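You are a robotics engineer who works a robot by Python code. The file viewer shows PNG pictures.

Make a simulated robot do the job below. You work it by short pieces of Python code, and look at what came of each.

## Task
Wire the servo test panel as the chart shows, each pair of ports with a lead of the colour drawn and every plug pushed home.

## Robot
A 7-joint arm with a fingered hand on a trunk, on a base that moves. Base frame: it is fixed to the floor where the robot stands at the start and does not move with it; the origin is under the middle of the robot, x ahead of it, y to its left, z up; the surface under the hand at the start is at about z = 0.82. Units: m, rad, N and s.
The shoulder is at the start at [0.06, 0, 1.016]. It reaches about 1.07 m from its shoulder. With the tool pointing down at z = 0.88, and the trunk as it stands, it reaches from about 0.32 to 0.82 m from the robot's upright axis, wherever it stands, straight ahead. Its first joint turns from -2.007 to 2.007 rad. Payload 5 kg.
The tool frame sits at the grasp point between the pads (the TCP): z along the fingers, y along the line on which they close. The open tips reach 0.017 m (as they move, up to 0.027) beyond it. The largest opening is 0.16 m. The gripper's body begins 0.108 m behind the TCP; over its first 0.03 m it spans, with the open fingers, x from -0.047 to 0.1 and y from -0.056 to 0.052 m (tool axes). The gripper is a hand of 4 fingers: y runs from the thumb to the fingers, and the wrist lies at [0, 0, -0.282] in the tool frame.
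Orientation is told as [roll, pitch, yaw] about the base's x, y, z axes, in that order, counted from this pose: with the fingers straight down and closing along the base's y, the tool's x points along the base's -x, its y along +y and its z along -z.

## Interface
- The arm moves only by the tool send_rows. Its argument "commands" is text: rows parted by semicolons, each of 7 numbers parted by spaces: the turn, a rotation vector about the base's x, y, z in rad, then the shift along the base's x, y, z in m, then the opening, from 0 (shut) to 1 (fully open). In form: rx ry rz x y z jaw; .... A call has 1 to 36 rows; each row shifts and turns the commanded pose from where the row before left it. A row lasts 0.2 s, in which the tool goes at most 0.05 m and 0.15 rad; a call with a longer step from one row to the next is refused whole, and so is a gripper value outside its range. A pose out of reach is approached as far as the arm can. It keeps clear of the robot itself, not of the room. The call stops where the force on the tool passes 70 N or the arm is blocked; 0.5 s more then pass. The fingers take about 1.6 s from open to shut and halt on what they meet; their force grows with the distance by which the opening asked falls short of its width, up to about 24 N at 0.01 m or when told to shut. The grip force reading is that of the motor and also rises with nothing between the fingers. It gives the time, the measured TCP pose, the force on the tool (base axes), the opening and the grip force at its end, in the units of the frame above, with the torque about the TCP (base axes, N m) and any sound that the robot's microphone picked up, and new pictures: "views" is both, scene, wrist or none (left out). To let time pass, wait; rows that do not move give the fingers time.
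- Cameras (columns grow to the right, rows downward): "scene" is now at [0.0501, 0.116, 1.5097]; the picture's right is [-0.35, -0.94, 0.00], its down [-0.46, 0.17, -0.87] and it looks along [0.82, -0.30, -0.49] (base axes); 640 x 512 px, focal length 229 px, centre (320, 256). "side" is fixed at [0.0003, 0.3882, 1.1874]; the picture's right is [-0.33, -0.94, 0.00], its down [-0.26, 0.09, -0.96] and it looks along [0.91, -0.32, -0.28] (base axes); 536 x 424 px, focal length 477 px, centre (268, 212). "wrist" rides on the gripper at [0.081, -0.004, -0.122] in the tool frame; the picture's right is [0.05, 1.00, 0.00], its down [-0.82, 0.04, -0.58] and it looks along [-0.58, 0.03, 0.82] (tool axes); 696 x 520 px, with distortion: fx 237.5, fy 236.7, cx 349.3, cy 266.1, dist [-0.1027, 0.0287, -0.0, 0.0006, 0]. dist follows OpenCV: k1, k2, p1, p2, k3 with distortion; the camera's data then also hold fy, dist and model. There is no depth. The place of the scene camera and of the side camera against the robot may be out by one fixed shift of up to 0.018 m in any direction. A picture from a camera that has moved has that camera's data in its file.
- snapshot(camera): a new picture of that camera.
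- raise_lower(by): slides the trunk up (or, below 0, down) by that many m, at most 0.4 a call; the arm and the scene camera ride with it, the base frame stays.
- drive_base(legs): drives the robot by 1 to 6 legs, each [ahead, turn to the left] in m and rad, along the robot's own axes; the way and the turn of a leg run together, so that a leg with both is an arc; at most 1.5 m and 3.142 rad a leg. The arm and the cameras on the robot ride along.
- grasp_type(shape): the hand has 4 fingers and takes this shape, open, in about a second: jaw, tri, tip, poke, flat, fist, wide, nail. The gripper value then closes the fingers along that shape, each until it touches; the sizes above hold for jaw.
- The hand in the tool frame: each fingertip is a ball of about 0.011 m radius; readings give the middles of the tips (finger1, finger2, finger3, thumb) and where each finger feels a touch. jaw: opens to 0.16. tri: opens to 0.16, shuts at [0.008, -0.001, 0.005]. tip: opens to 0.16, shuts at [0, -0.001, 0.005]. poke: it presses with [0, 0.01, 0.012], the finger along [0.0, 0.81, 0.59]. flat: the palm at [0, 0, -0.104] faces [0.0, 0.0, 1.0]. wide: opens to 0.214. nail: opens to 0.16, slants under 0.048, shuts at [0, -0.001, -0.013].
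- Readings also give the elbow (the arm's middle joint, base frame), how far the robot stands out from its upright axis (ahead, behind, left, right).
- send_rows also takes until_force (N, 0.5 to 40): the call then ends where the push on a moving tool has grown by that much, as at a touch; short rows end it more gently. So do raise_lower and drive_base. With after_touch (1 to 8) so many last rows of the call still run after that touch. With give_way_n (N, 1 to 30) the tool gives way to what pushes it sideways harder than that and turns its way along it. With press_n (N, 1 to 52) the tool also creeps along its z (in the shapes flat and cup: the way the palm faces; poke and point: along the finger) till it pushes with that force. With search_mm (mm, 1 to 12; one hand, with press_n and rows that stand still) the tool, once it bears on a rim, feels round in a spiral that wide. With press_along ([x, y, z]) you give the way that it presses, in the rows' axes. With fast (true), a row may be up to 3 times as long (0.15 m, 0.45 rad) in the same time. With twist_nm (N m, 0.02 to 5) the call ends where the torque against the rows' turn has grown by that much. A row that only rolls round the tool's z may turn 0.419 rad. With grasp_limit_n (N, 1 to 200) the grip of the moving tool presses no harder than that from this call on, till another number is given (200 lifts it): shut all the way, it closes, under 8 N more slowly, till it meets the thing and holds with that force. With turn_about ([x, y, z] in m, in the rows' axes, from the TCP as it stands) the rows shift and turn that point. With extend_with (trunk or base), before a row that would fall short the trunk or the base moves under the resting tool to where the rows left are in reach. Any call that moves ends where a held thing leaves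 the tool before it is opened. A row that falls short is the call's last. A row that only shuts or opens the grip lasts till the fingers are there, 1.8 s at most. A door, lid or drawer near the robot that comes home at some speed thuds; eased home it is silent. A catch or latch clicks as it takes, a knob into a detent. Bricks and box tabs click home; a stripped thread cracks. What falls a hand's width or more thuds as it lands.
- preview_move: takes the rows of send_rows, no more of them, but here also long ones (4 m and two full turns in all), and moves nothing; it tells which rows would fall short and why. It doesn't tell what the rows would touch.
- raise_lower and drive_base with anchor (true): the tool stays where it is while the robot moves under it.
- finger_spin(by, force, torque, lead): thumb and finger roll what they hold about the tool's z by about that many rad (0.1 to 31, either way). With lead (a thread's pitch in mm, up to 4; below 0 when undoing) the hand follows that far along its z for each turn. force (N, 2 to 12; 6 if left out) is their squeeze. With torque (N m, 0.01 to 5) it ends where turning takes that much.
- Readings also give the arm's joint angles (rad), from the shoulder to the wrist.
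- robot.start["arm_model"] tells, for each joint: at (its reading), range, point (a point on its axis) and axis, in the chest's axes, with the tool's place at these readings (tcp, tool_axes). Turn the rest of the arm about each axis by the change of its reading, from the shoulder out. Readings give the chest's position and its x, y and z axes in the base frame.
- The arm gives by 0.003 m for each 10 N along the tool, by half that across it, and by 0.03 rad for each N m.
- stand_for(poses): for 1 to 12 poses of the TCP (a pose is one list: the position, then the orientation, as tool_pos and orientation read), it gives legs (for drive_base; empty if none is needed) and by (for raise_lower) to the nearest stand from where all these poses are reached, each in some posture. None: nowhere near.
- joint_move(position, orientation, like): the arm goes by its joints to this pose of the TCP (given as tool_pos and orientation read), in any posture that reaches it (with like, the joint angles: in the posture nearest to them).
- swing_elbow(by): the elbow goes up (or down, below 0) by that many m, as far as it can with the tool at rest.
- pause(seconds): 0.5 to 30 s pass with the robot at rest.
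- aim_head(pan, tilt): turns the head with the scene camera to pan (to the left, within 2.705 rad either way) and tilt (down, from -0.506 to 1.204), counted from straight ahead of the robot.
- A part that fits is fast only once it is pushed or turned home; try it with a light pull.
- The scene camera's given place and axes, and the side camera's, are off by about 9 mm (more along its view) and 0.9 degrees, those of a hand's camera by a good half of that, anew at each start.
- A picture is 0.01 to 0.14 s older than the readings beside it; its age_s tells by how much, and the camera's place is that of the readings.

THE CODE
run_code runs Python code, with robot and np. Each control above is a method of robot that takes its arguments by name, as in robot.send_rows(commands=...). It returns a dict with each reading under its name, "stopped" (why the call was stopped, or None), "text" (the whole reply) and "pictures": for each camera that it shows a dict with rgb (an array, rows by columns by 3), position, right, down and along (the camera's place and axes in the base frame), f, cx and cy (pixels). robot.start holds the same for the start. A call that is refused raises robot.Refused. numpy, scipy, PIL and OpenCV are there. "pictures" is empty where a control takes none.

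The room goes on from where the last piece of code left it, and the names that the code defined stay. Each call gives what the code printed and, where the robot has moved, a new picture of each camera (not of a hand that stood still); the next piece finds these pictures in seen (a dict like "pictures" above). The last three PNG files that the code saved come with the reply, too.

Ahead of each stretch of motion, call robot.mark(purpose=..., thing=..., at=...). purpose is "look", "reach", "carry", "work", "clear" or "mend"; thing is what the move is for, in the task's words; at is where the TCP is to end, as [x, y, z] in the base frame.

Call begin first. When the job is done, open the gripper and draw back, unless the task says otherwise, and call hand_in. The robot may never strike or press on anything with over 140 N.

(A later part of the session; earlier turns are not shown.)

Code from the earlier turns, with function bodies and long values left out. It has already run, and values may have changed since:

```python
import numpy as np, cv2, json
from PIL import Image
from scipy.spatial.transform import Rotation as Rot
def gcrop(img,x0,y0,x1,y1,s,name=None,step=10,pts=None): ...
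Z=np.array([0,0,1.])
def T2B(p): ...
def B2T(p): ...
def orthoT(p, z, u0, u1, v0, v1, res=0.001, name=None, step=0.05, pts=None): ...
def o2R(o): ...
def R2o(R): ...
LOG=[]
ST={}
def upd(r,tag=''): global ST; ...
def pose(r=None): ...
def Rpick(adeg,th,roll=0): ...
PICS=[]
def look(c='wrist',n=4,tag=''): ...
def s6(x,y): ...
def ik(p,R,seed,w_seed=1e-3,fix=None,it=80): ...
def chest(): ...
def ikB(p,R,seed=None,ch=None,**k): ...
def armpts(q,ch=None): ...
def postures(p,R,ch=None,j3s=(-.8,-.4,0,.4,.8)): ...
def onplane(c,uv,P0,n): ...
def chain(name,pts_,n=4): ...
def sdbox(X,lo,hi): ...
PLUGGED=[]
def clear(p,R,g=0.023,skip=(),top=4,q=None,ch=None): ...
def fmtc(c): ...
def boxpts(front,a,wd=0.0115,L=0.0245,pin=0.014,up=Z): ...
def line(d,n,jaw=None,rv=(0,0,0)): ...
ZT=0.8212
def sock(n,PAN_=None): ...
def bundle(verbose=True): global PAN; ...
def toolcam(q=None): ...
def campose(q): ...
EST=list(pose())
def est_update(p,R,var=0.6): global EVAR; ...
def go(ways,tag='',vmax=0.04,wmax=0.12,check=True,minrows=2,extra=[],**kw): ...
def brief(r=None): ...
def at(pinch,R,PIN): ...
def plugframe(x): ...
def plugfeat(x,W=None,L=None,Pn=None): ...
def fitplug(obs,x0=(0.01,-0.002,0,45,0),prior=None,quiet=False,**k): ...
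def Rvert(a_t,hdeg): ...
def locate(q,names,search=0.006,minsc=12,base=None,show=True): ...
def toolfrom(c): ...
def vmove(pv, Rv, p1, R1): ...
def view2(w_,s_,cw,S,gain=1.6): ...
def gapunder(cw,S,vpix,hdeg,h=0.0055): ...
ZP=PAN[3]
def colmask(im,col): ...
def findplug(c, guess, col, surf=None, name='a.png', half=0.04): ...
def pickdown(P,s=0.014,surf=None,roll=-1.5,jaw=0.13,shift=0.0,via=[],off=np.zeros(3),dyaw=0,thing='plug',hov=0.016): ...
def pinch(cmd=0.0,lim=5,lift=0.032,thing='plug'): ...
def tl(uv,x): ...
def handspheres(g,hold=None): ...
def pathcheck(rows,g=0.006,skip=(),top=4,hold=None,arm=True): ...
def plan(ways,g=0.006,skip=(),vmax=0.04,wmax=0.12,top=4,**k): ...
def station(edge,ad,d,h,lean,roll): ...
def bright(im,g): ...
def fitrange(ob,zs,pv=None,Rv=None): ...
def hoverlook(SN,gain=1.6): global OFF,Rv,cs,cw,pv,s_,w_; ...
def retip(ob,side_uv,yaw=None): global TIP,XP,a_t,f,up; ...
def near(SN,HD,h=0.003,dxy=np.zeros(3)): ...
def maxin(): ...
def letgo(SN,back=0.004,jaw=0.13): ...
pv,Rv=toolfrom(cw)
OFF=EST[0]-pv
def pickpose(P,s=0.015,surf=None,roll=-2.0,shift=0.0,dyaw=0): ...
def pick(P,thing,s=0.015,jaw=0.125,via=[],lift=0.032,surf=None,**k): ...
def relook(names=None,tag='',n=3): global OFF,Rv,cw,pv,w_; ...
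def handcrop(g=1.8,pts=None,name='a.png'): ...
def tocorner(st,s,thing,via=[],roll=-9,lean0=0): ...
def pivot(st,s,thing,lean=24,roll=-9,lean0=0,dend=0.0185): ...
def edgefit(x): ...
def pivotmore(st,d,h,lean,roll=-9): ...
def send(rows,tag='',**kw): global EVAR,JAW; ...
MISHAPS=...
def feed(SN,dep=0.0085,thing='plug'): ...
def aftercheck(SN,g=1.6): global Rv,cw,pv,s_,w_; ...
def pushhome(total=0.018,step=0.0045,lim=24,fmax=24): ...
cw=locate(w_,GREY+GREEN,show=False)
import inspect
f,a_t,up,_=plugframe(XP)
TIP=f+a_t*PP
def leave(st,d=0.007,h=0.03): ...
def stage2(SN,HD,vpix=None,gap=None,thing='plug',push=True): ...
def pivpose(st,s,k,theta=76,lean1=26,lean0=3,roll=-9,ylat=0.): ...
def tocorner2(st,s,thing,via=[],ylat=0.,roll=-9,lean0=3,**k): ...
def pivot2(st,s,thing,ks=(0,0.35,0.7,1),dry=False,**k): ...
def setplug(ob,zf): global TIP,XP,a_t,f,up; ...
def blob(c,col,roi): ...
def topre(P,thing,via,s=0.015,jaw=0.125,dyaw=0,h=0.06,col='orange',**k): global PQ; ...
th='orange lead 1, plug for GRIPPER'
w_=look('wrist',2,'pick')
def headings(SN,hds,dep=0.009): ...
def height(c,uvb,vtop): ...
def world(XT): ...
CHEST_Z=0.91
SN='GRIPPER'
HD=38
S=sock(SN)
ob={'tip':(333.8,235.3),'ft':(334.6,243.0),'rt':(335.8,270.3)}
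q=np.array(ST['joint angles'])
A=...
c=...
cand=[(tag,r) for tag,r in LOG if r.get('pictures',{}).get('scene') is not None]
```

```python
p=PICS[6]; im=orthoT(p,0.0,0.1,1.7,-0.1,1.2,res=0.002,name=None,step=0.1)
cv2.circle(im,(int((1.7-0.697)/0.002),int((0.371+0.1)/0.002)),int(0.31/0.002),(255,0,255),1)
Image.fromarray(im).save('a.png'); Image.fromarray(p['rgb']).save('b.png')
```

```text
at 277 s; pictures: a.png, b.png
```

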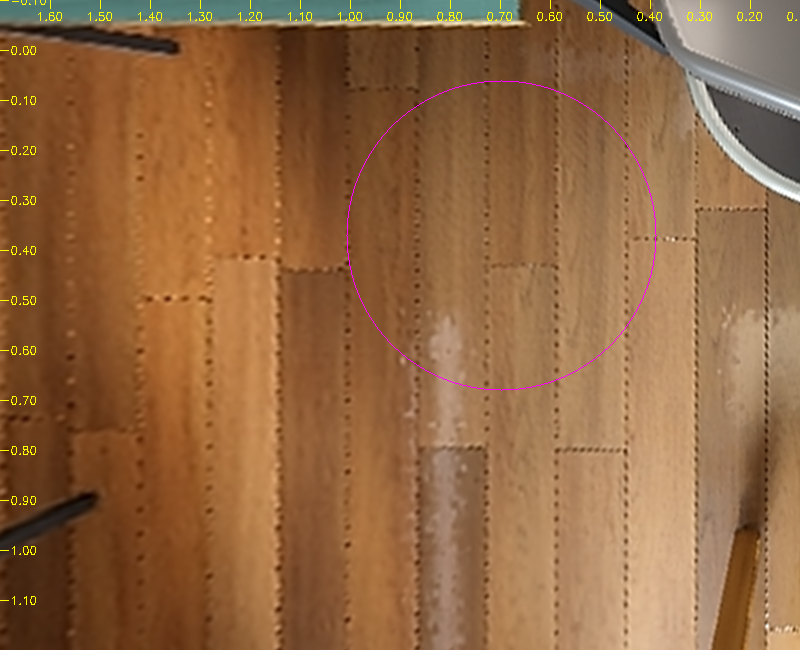

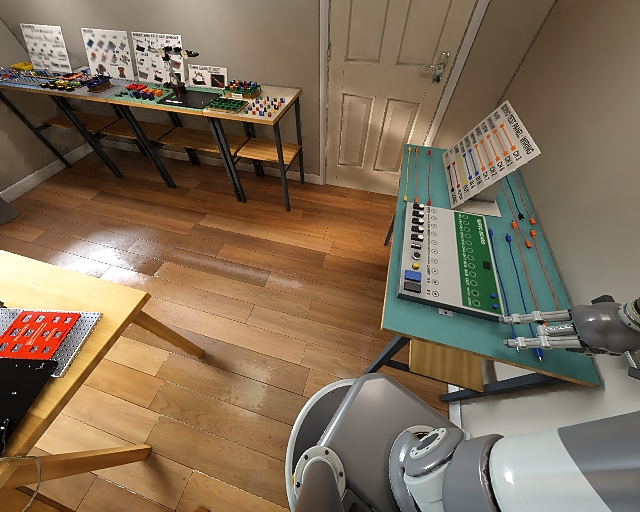

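```python
robot.mark(purpose='carry',thing=th,at=list(pose()[0]))
r=upd(robot.drive_base(legs=[[-0.07,0.0]],anchor=True),'back'); brief(r); print(r['robot x, y, heading'],np.round(r['joint angles'],2),B2T(r['elbow']))
EST[:]=list(pose()); EVAR=0.8
_w1=world
def world(XT):
    D=_w1(XT); D['chest']=sdbox(XT,(0.50,0.205,0.6),(0.895,0.47,CHEST_Z)); return D
hoverlook(SN)
```

```text
t 278.7 T [ 0.6711 -0.0622  0.8917] F [-0.5 -0.8  0.2] M [0.0, 0.0, 0.01] gap 0.0055 grip 5.0 | stop: 
   touch [None, [-0.0008, 0.0053, -0.0101], None, [-0.0008, -0.0061, -0.0113]]
[0.5118, 0.6031, -1.245] [-1.5   0.85 -1.84  2.38  0.62  1.25 -1.96] [0.9733 0.24   1.2755]
located wrist ['WRIST', 'ELBOW', 'SHOULDER', 'OUT', 'CH5', 'CH4', 'CH2', 'CH1'] shift [-0.5  0.3  0.8] rot [ 0.1 -1.2  1.1] rms 0.06
tip rel socket [ 0.5 -1.9 12.3] tilt [0.1 0.2]
at 279 s; pictures: scene, wrist, side, a.png
```

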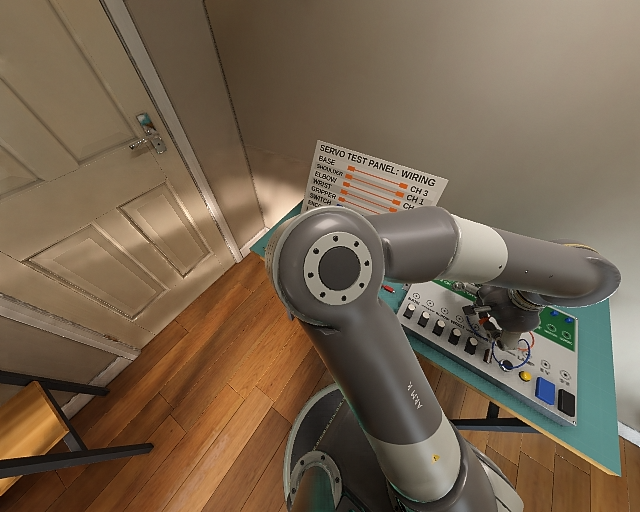

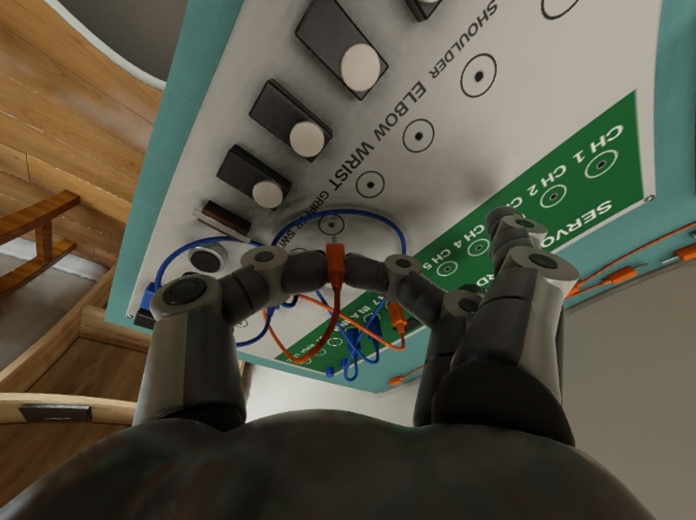

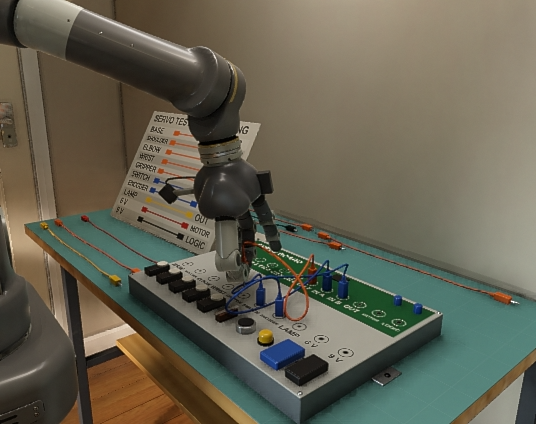

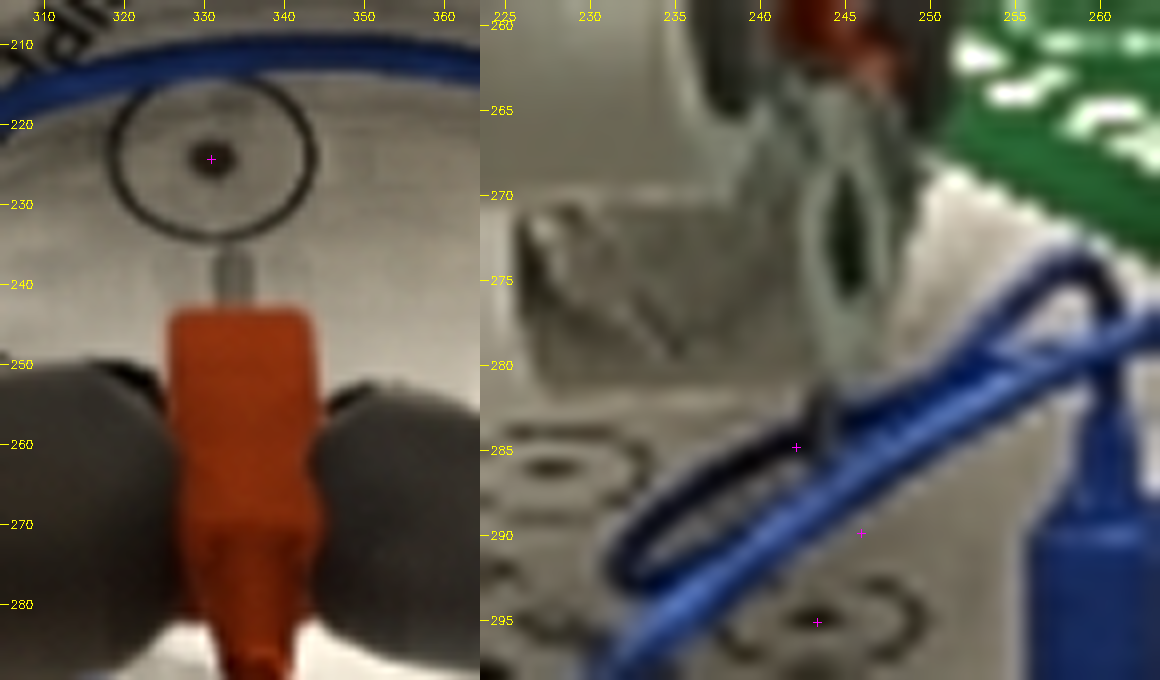

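```python
near(SN,HD); hoverlook(SN); print(maxin())
```

```text
t 279.5 T [ 0.6703 -0.0599  0.8829] F [-0.2 -0.1  0.2] M [0.02, 0.03, -0.01] gap 0.0055 grip 4.8 | stop: 
   touch [None, [-0.0003, 0.0048, -0.0098], None, [-0.0003, -0.0062, -0.0118]]
located wrist ['WRIST', 'ELBOW', 'SHOULDER', 'OUT', 'INA', 'CH5', 'CH4', 'CH2', 'CH1'] shift [-1.1 -0.7 -0.4] rot [-0.8 -0.4 -0. ] rms 0.07
tip rel socket [0.4 0.3 2.8] tilt [0.1 0.2]
0.01528636906259545
at 279 s; pictures: scene, wrist, side, a.png
```

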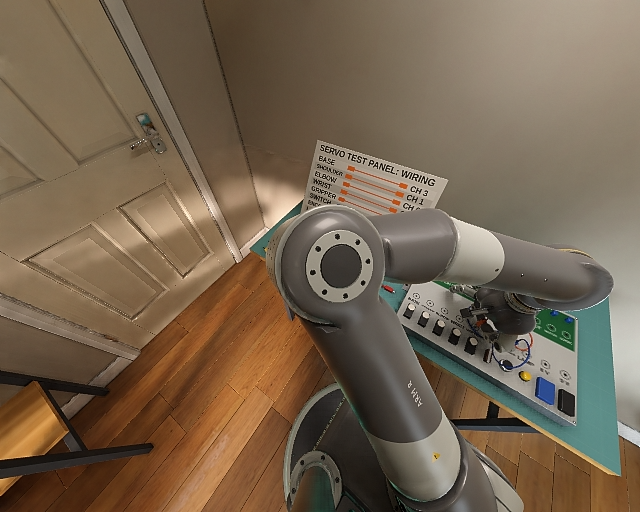

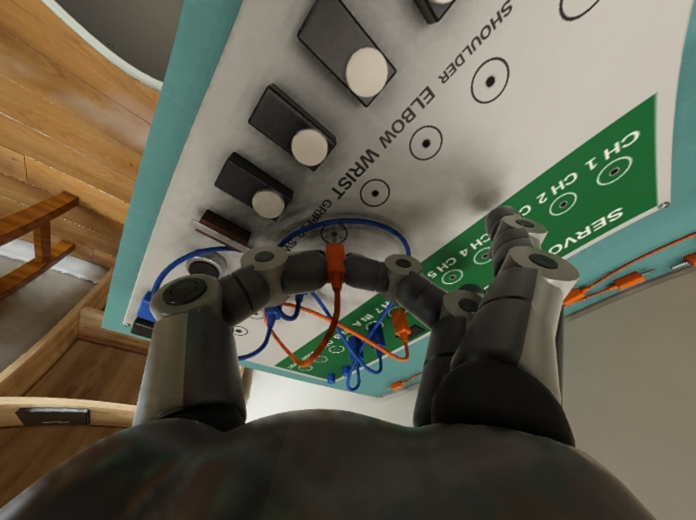

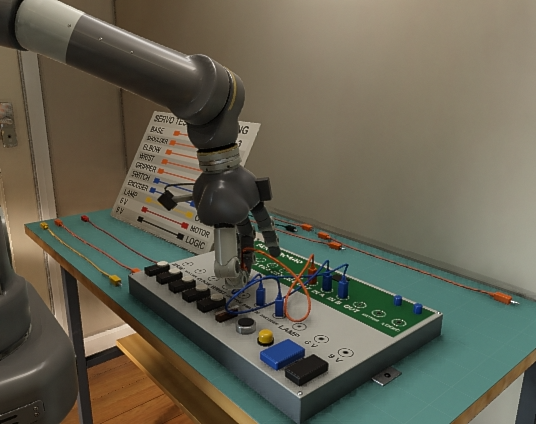

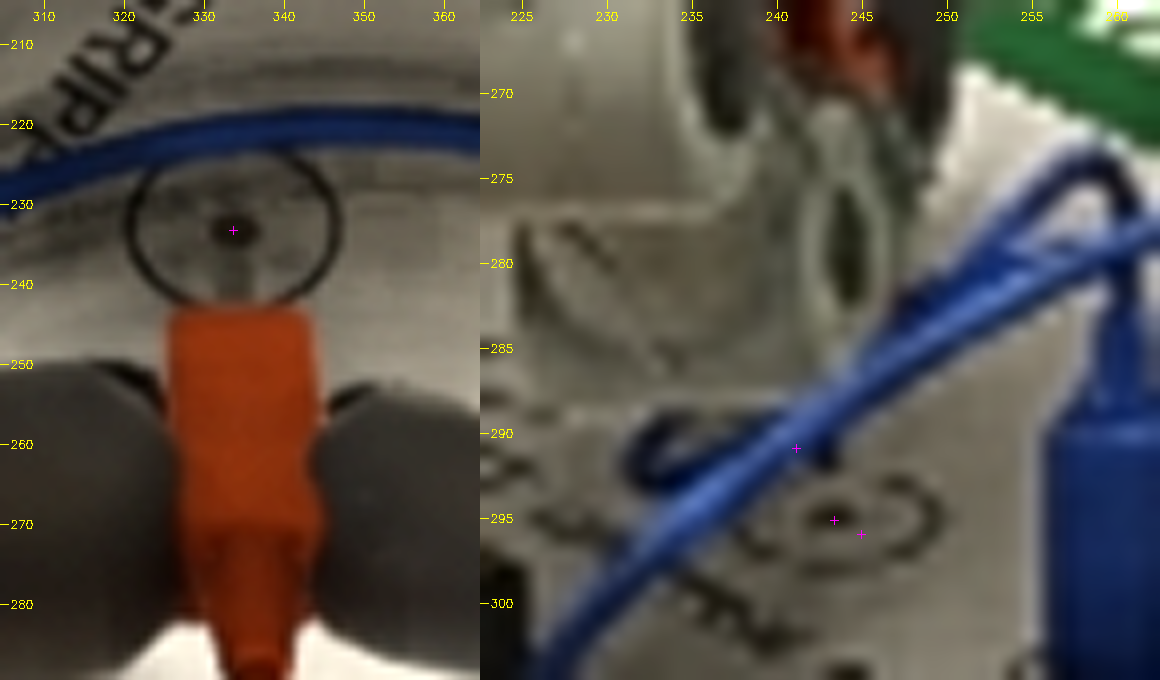

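```python
retip(ob,(243.0,292.8)); print(B2T(pv+Rv@TIP-S)*1e3)
ok=feed(SN,dep=0.0095,thing='orange plug'); aftercheck(SN)
```

```text
tip in tool [ 4.5 -3.2 21.9] [array([0.1, 0.3]), array([-0.1,  0.1])]
front [ 1.6 -2.   6.9] theta 80.5 yaw -4.7 tip [ 4.1 -3.3 21.9] pinch s 19.8 up 1.7 sd [0.2 0.1 0.1 0.6 0.4] res [ 0.1 -1.  -0.1  1.6 -0.  -0.7 -0.  -0.9]
[0.6308 0.3972 3.6326]
t 281.0 T [ 0.6711 -0.0608  0.8753] F [ 0.1 -0.   0.8] M [0.0, 0.0, -0.02] gap 0.0039 grip 7.5 | stop: 
   touch [None, [-0.0005, 0.0051, -0.0076], None, [0.0007, -0.007, -0.009]]
t 282.0 T [ 0.6705 -0.0598  0.8709] F [ 1.1 -1.6  2.1] M [-0.02, -0.03, 0.02] gap 0.004 grip 7.2 | stop: 
   touch [None, [0.0003, 0.0053, -0.0059], None, [-0.0002, -0.0062, -0.011]]
tip rel socket [-0.9  0.2 -8. ]
at 282 s; pictures: scene, wrist, side, a.png
```

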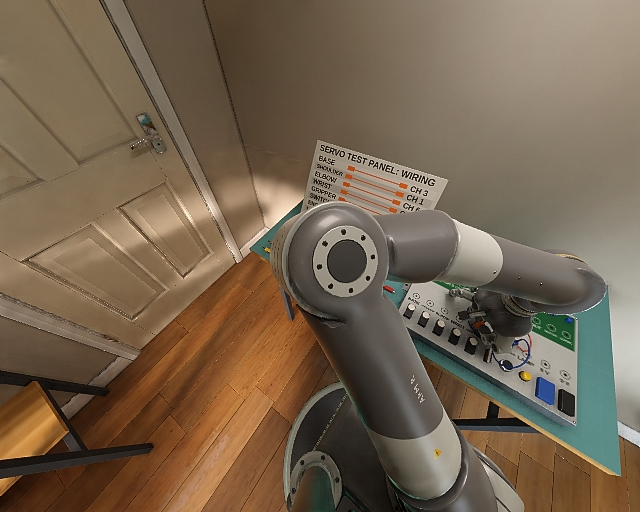

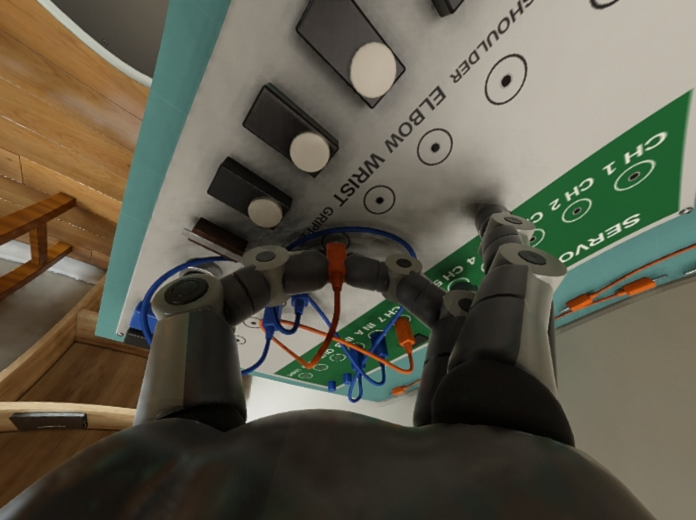

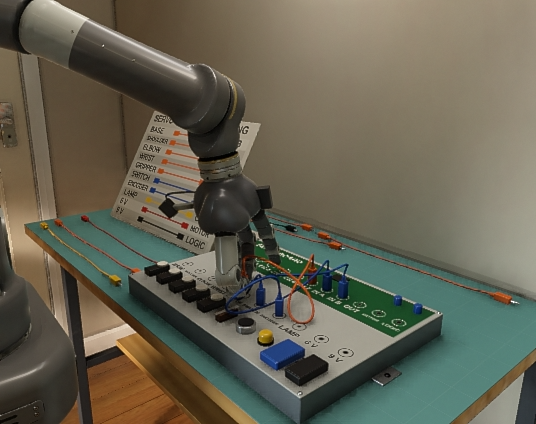

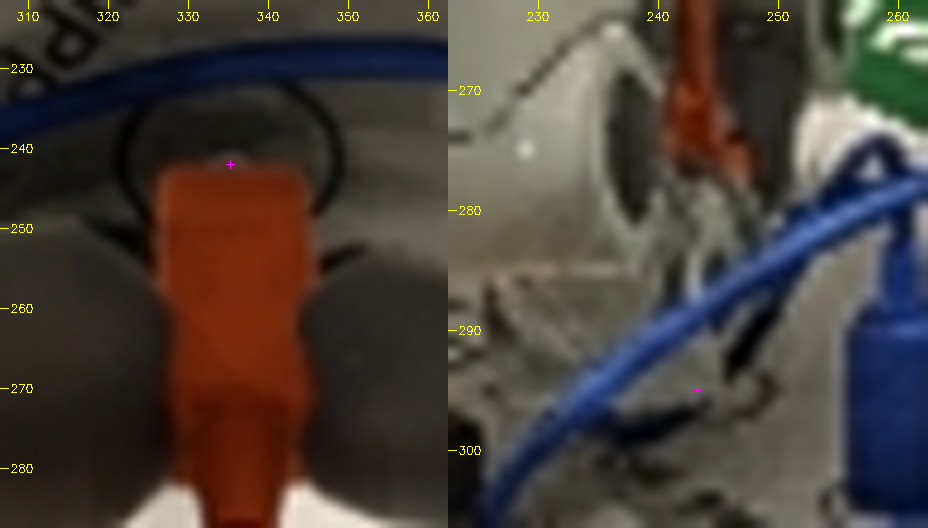

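```python
print(stage2(SN,HD,242.4,thing='orange plug')); aftercheck(SN,1.8)
```

```text
gap 7.4
clearance: thumb/parts 1.8@0; thumbtip/parts 12.5@0; thumb/plug SWITCH 12.9@1 | rows 6 q [-1.34  0.77 -1.71  2.26  0.45  1.4  -1.94]
t 286.0 T [ 0.6727 -0.0611  0.8868] F [0.1 0.4 0.7] M [0.01, 0.01, 0.0] gap 0.0039 grip 8.1 | stop: 
   mean force [-0.14, 0.27, 0.34]
   touch [None, [-0.0001, 0.0024, -0.0099], None, [0.0004, -0.0053, -0.011]]
  F [-0.1  0.8  6.7] z 0.8866  
  F [0.  1.7 7.8] z 0.8831  
** tool is 6.4 mm from its aim
  F [ 0.3  1.8 12.4] z 0.8807 snap 
** tool is 7.8 mm from its aim
  F [ 1.1  3.  17.3] z 0.8792
True
tip rel socket [2.6 2.9 1.2]
at 290 s; pictures: scene, wrist, side, a.png
```

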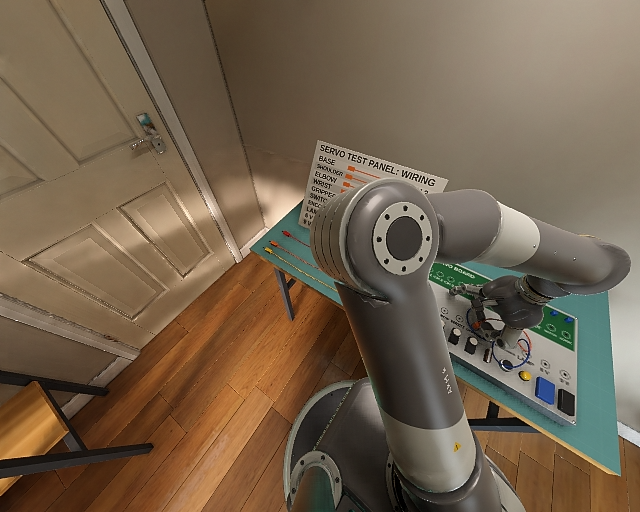

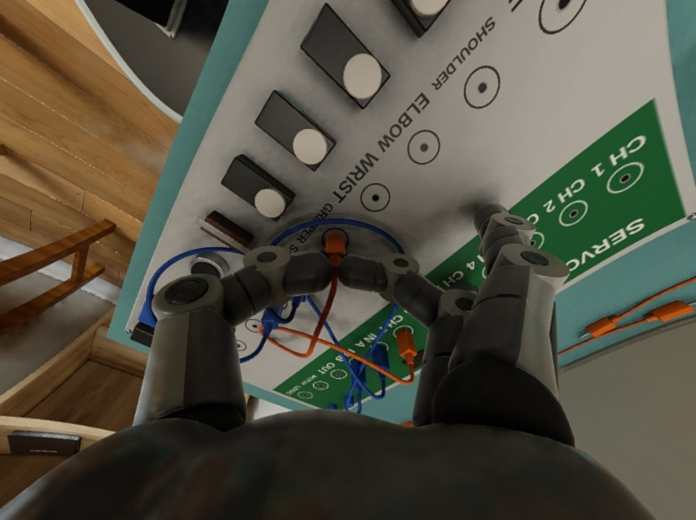

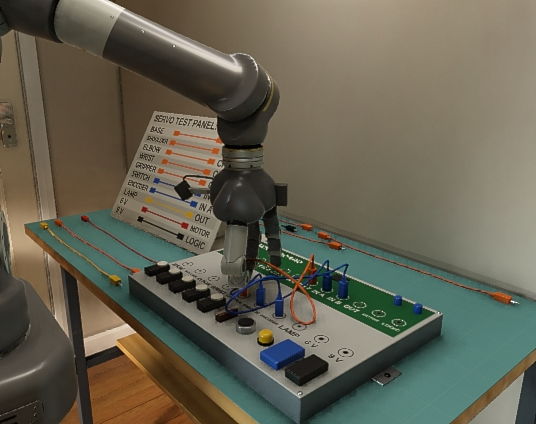

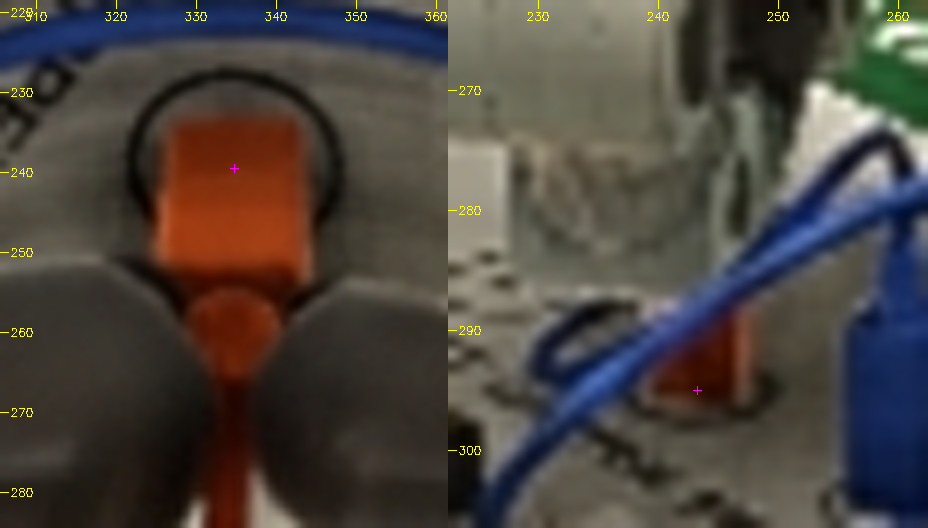

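```python
print('gap',gapunder(cw,S,233.0,HD)); PLUGGED.append('GRIPPER')
SPT=np.array([0.0303,0.1240,-0.0145])
def rakepose(B,hd,roll,lean,which=1,h=0.0125):
    R=Rpick(hd,lean,roll); return T2B([B[0],B[1],ZT+h])-R@(SPT*[which,1,1])+OFF*[1,1,0],R
for B,hd,ro,le in (((0.455,-0.444),10,12,-10),((0.455,-0.444),15,14,-10),((0.437,-0.362),10,12,-10),((0.437,-0.362),15,14,-10)):
    p,R=rakepose(B,hd,ro,le); print(B2T(p).round(3),fmtc(clear(p,R,0.02,top=5)), B2T(p+R@(SPT*[-1,1,1])).round(3))
```

```text
gap 0.5808648128900302
[ 0.402 -0.328  0.851] spare/wall -2.1; spare/table -0.1; nail/table 26.4; fingertip/table 27.1; finger/table 27.5 [ 0.396 -0.457  0.844]
[ 0.392 -0.334  0.855] spare/wall -7.5; spare/table -0.1; wrist/wall 24.1; nail/table 30.3; fingertip/table 30.6 [ 0.398 -0.462  0.844]
[ 0.384 -0.246  0.851] spare/table -0.1; nail/table 26.4; fingertip/table 27.1; finger/table 27.5; thumbtip/table 36.1 [ 0.378 -0.375  0.844]
[ 0.374 -0.252  0.855] spare/table -0.1; nail/table 30.3; fingertip/table 30.6; finger/table 30.8; thumbtip/table 41.1 [ 0.38  -0.38   0.844]
at 290 s; pictures: none, as the robot has not moved
```

```python
p0,R0=rakepose((0.454,-0.4435),-3,12,-10); p1,R1=rakepose((0.440,-0.362),8,12,-10)
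for p,R in((p0,R0),(p1,R1)): print(B2T(p).round(3),fmtc(clear(p,R,0.02,top=5)))
letgo(SN); p,R=EST
ways=[(p+Z*0.07,R,0.13),(T2B([0.53,-0.22,ZP+0.12]),Rpick(15,-5,6),0.13),(p0+Z*0.05+T2B([0,0.008,0])-T2B([0,0,0]),R0,0.13),(p0+Z*0.022,R0,0.13)]
rows=plan(ways,g=0.02,top=5)
if rows is not None:
    robot.mark(purpose='reach',thing='orange lead 2, to draw it off the wall',at=list(p0)); send(rows); brief(); relook(tag='rake')
    ft=np.array(ST['fingertips']); print(ft[[0,2]],B2T(ft[[0,2]]@Rv.T+pv).round(4)); PO2=findplug(cw,np.array([0.433,-0.4225,180]),'orange')
```

```text
[ 0.428 -0.319  0.851] spare/table -0.1; spare/wall 11.0; thumb/panel 24.3; nail/table 26.4; fingertip/table 27.1
[ 0.391 -0.245  0.851] spare/table -0.1; nail/table 26.4; fingertip/table 27.1; finger/table 27.5; thumbtip/table 36.1
clearance: nail/plug GRIPPER 2.5@0; finger/plug SWITCH 3.0@0; fingertip/plug GRIPPER 3.9@0; spare/panel 9.1@0; finger/plug GRIPPER 9.5@0 | rows 21 q [-0.16  1.23 -1.24  0.87  0.19  1.97 -1.32]
t 296.2 T [ 0.4275 -0.3215  0.8721] F [-1.1  0.4 -0.2] M [0.0, 0.0, 0.01] gap 0.0215 grip 0.0 | stop: 
no rings
OFF [-0.5 -0.3 -0.4]
[[ 0.0294  0.1252 -0.0147]
 [-0.03    0.1218 -0.0122]] [[ 0.5434 -0.2604  0.8722]
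 [ 0.5544 -0.3188  0.8682]]
orange plug at [ 0.4329 -0.4228] dir 184.2 fit 1.00
at 296 s; pictures: scene, wrist, side, a.png
```

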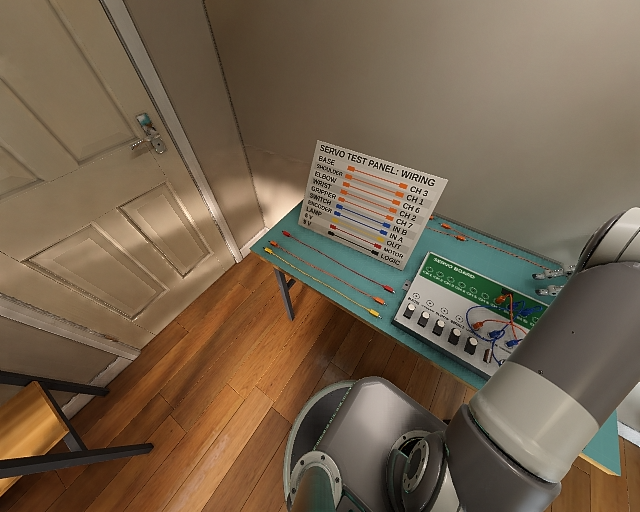

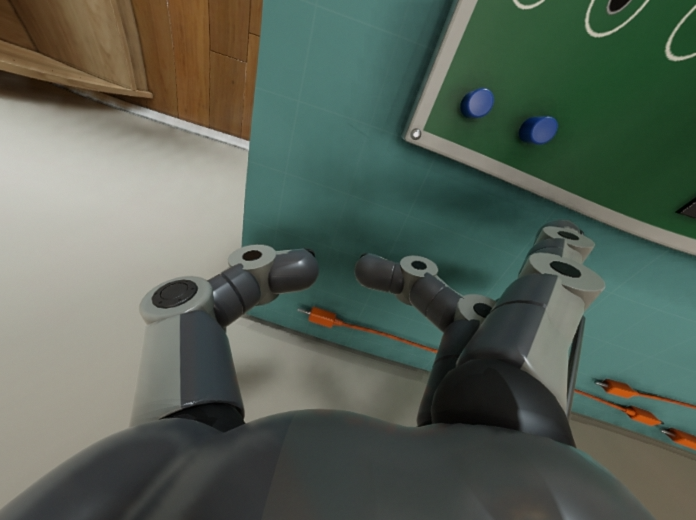

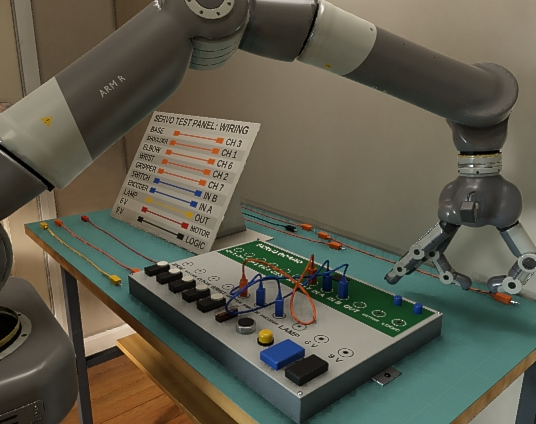

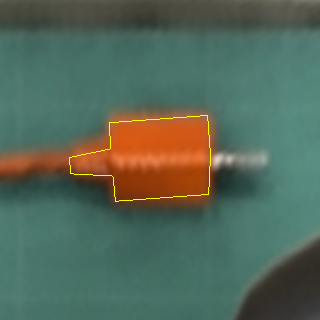

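```python
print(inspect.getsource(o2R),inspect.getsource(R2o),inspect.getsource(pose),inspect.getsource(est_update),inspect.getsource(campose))
import types
used=set()
for k,v in list(globals().items()):
    if isinstance(v,types.FunctionType) and v.__globals__ is globals() and len(k)>2:
        import dis
        def names_(co):
            s=set(i.argval for i in dis.get_instructions(co) if i.opname=='LOAD_GLOBAL')
            for c_ in co.co_consts:
                if isinstance(c_,types.CodeType): s|=names_(c_)
            return s
        for n in names_(v.__code__):
            if n in globals() and not callable(globals()[n]) and not isinstance(globals()[n],types.ModuleType): used.add(n)
print(sorted(used))
print(ST['orientation'],np.round(ST['joint angles'],2))
```

```text
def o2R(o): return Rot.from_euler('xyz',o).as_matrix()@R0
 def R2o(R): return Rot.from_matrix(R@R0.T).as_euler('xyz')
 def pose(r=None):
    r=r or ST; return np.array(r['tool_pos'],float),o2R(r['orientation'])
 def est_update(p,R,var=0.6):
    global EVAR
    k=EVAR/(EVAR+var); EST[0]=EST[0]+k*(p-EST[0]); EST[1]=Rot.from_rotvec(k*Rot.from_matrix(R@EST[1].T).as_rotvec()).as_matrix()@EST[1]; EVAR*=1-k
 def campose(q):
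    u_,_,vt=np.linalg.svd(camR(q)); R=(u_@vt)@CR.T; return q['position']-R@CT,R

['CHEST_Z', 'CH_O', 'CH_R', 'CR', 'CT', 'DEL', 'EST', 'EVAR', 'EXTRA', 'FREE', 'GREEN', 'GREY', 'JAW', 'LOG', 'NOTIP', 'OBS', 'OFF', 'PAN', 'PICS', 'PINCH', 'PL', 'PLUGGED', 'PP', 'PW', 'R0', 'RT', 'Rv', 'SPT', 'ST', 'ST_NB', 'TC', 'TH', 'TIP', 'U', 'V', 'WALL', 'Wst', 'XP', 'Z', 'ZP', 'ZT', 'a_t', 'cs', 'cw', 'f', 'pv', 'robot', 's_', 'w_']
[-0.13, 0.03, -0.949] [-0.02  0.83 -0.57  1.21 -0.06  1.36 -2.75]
at 296 s; pictures: none, as the robot has not moved
```

```python
R0=np.diag([-1.,1,-1]); MISHAPS.append('t=296: coding slip turned the empty hand 107 deg wrong in free air; no contact')
import copy
_CONST={k:copy.deepcopy(globals()[k]) for k in ['CH_O','CH_R','CR','CT','DEL','PAN','PINCH','PL','PP','PW','R0','RT','TH','U','V','WALL','Z','ZP','ZT','SPT']}
_send0=send
def guard():
    for k,v in _CONST.items():
        try: same=np.array_equal(np.asarray(globals()[k]),np.asarray(v))
        except Exception: same=True
        assert same,'constant %s was overwritten'%k
    d=Rot.from_matrix(pose()[1]@EST[1].T).magnitude(); assert d<0.06,'tracked orientation is off by %.2f'%d
def send(rows,tag='',**kw):
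    guard(); return _send0(rows,tag,**kw)
EST[:]=list(pose()); EVAR=0.6; relook(tag='rake'); x=B2T(EST[1][:,0]); print('heading',np.degrees(np.arctan2(x[1],x[0])), 'check',np.abs(campose(w_)[1]-EST[1]).max())
print(fmtc(clear(*EST,0.02,top=4)))
pa,Ra=rakepose((0.454,-0.4435),-3,12,-10)
ways=[(EST[0]+Z*0.02,Rpick(80,-5,5),0.13),(pa+Z*0.04+T2B([0,0.012,0])-T2B([0,0,0]),Rpick(20,-8,10),0.13),(pa+Z*0.022,Ra,0.13)]
rows=plan(ways,g=0.02,top=5)
```

```text
no rings
OFF [-0.5 -0.8 -0.4]
heading 104.16536862542209 check 0.000884544580700395
spare/panel 7.7; spare/caps 30.6; spare/table 36.1; nail/table 50.0
clearance: spare/wall 10.3@17; spare/panel 12.5@0; spare/table 21.9@17; wrist/wall 30.4@17; forearm/wall 35.2@17 | rows 18 q [-0.12  1.14 -1.02  0.87  0.03  1.88 -1.2 ]
at 296 s; pictures: scene, wrist, side
```

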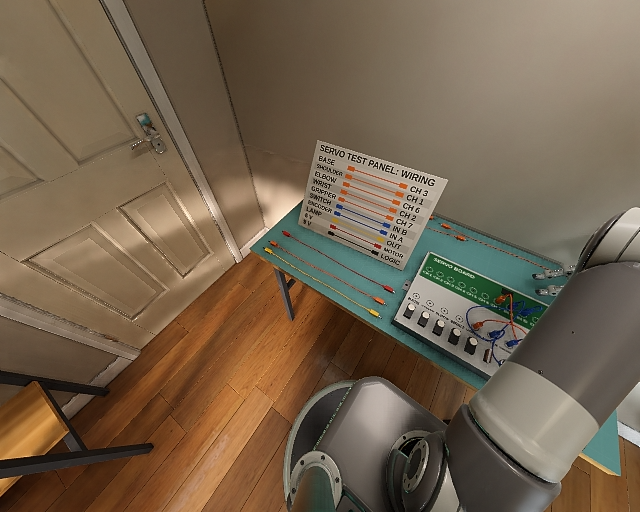

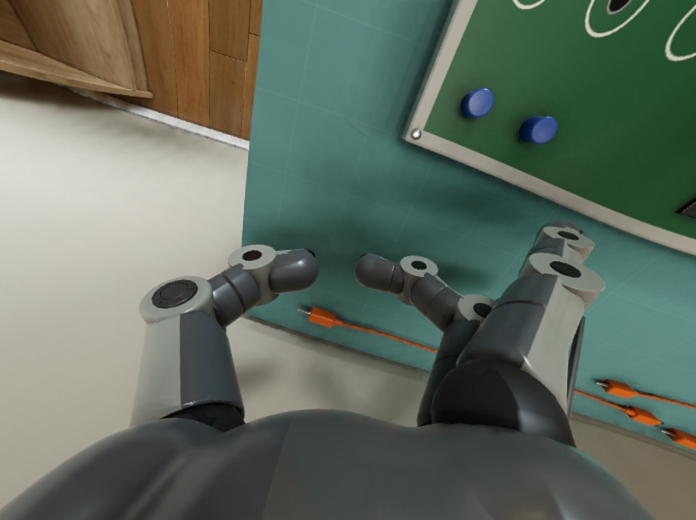

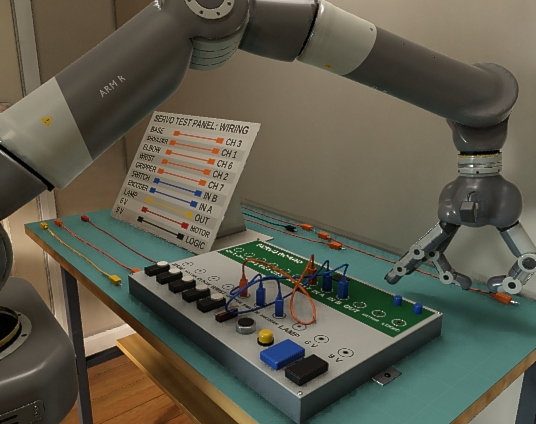

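```python
robot.mark(purpose='mend',thing='hand heading for drawing orange lead 2 off the wall',at=list(pa)); send(rows); brief(); relook(tag='rake')
ft=np.array(ST['fingertips']); print(ft[[0,2]],B2T(ft[[0,2]]@Rv.T+pv).round(4))
s_=look('side',4,'rake'); gcrop(bright(s_['rgb'],1.4),440,240,536,330,9,'a.png',10)
```

```text
t 300.1 T [ 0.4274 -0.3181  0.8738] F [-0.3  1.  -0.3] M [0.03, 0.0, -0.01] gap 0.0215 grip 0.2 | stop: 
OFF [-2.7 -1.  -0.7]
[[ 0.0294  0.1252 -0.0147]
 [-0.03    0.1218 -0.0122]] [[ 0.4541 -0.4434  0.8573]
 [ 0.3954 -0.4383  0.8659]]
at 300 s; pictures: scene, wrist, side, a.png
```

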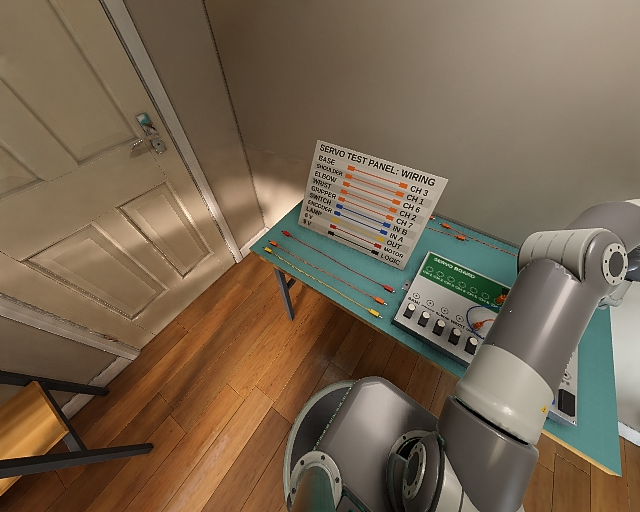

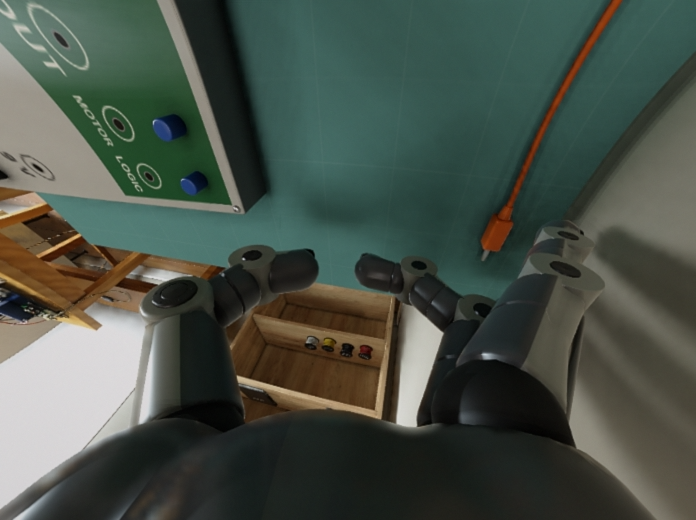

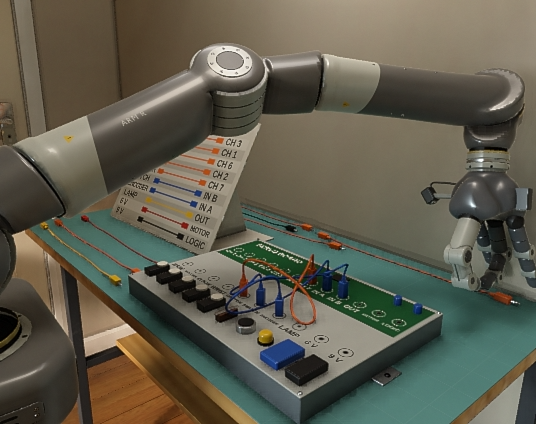

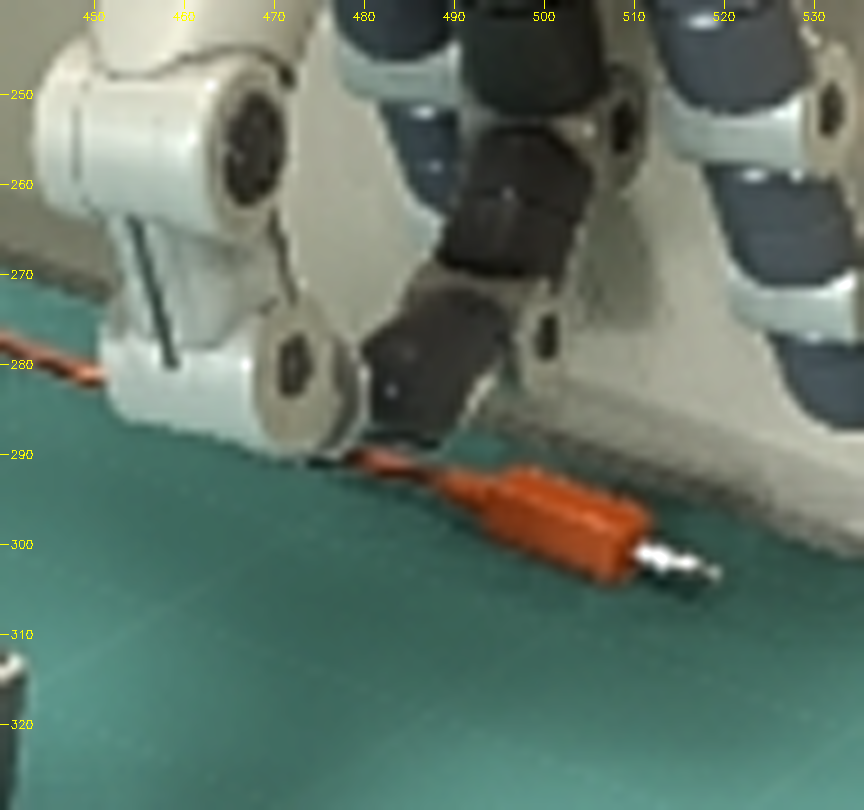

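```python
th='orange lead 2, drawn off the wall'
robot.mark(purpose='reach',thing=th,at=list(EST[0]-Z*0.024))
send(line(-Z*0.018,3)); r=send(line(-Z*0.009,4),until_force=2.0); brief()
ft=np.array(ST['fingertips']); p,R=pose(); B=B2T(p-OFF+R@ft[0]); print('tip centre',B,'over table %.1f'%((B[2]-ZT)*1e3),ST.get('touch'))
```

```text
t 302.4 T [ 0.4269 -0.3187  0.8455] F [-0.6 -0.3  0.3] M [-0.01, -0.04, 0.03] gap 0.0215 grip 0.0 | stop: 
tip centre [ 0.4545 -0.4437  0.8296] over table 8.4 None
at 302 s; pictures: scene, wrist, side
```

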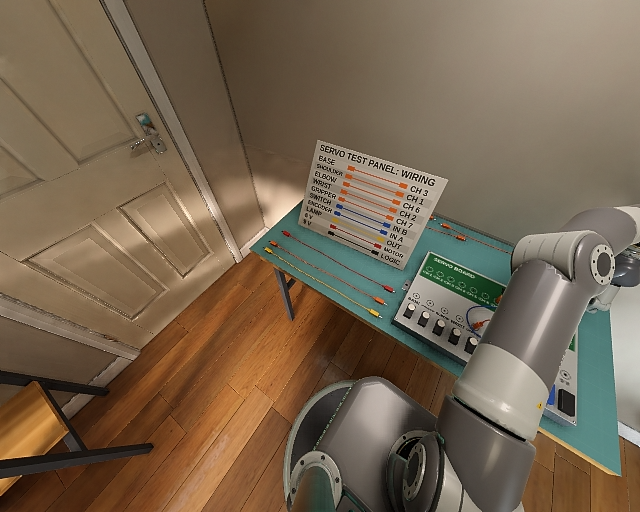

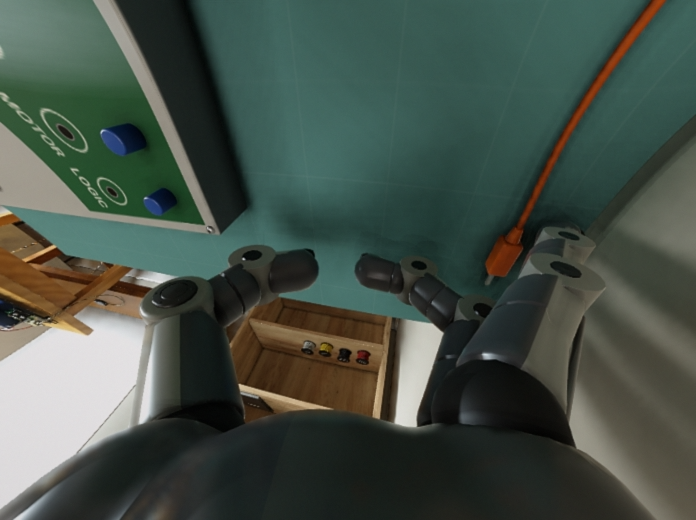

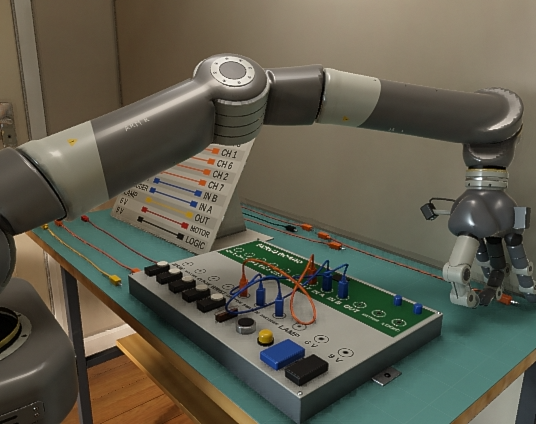

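```python
pA,RA=rakepose((0.4541,-0.4434),-3,12,-10); pB,RB=rakepose((0.440,-0.362),8,12,-10)
dz=EST[0][2]-pA[2]+0.0005; pB=pB+Z*dz
rows=plan([(pB,RB,0.13)],g=0.02,vmax=0.008,top=4)
robot.mark(purpose='work',thing=th,at=list(pB)); send(rows); brief(); relook(tag='raked')
PO2=findplug(cw,np.array([0.425,-0.355,210]),'orange')
```

```text
clearance: spare/table -4.3@0; spare/wall 14.0@0; thumb/panel 17.4@2; nail/table 22.1@0 | rows 13 q [-0.22  1.   -1.01  1.31  0.13  1.49 -1.37]
t 305.5 T [ 0.3876 -0.2469  0.8469] F [-0.3 -0.4  0.4] M [0.03, -0.04, -0.01] gap 0.0211 grip 0.1 | stop: 
   touch [[0.03, 0.1218, -0.0059], None, None, None]
OFF [-2.  -0.2  0.4]
orange plug at [ 0.4184 -0.3469] dir 176.6 fit 0.99
at 305 s; pictures: scene, wrist, side, a.png
```

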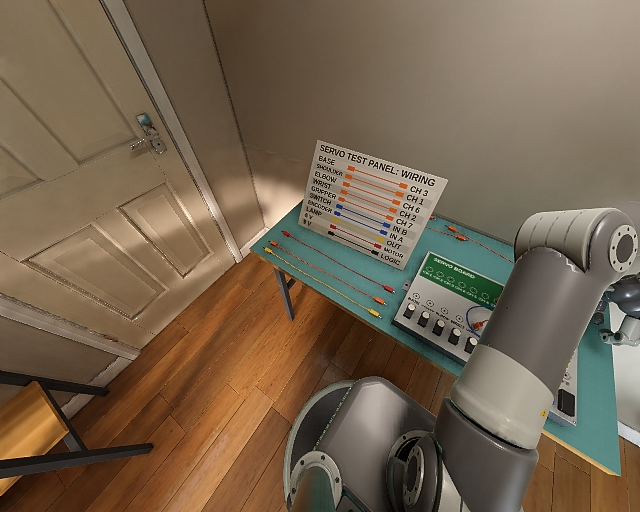

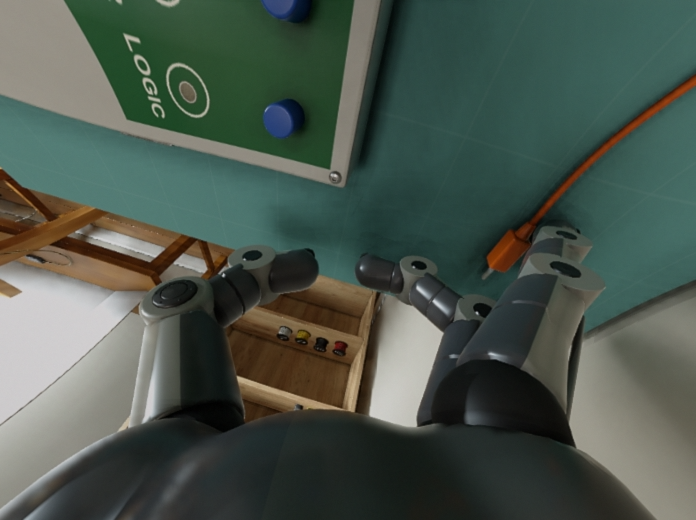

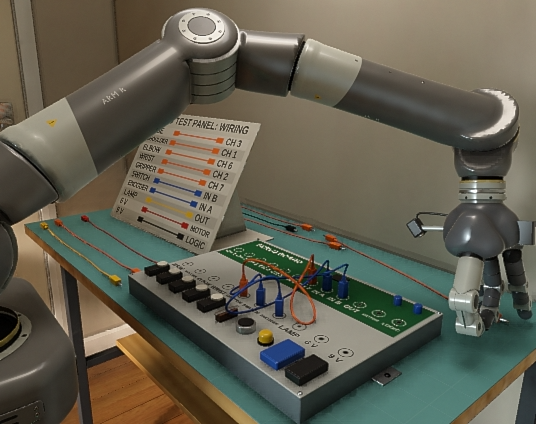

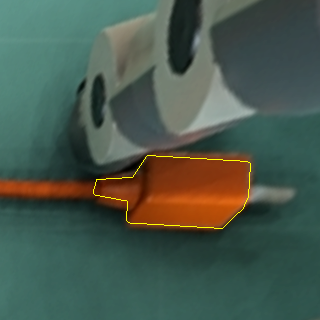

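```python
th='orange lead 2, plug for CH 6'; p,R=EST
PO2=topre(PO2,th,[(p+Z*0.022+T2B([0.002,-0.004,0])-T2B([0,0,0]),R),(T2B([0.40,-0.285,0.905]),Rpick(-70,0,3))],s=0.0145,jaw=0.15,dyaw=19,h=0.055)
```

```text
at grip: spare/table 6.3; spare/panel 9.6; spare/caps 30.1
clearance: spare/table 12.8@0; spare/panel 29.5@27; spare/caps 31.9@27; thumb/wall 34.5@27 | rows 28 q [-0.17  1.41 -1.7   0.96  0.69  2.23  1.21]
t 311.6 T [ 0.4309 -0.3408  0.8759] F [-0.6  0.  -0.2] M [0.0, -0.03, 0.01] gap 0.0231 grip 0.0 | stop: 
no rings
OFF [-0.5  0.5 -1.3]
orange plug at [ 0.4185 -0.3493] dir 177.2 fit 0.99
at 312 s; pictures: scene, wrist, side, a.png
```

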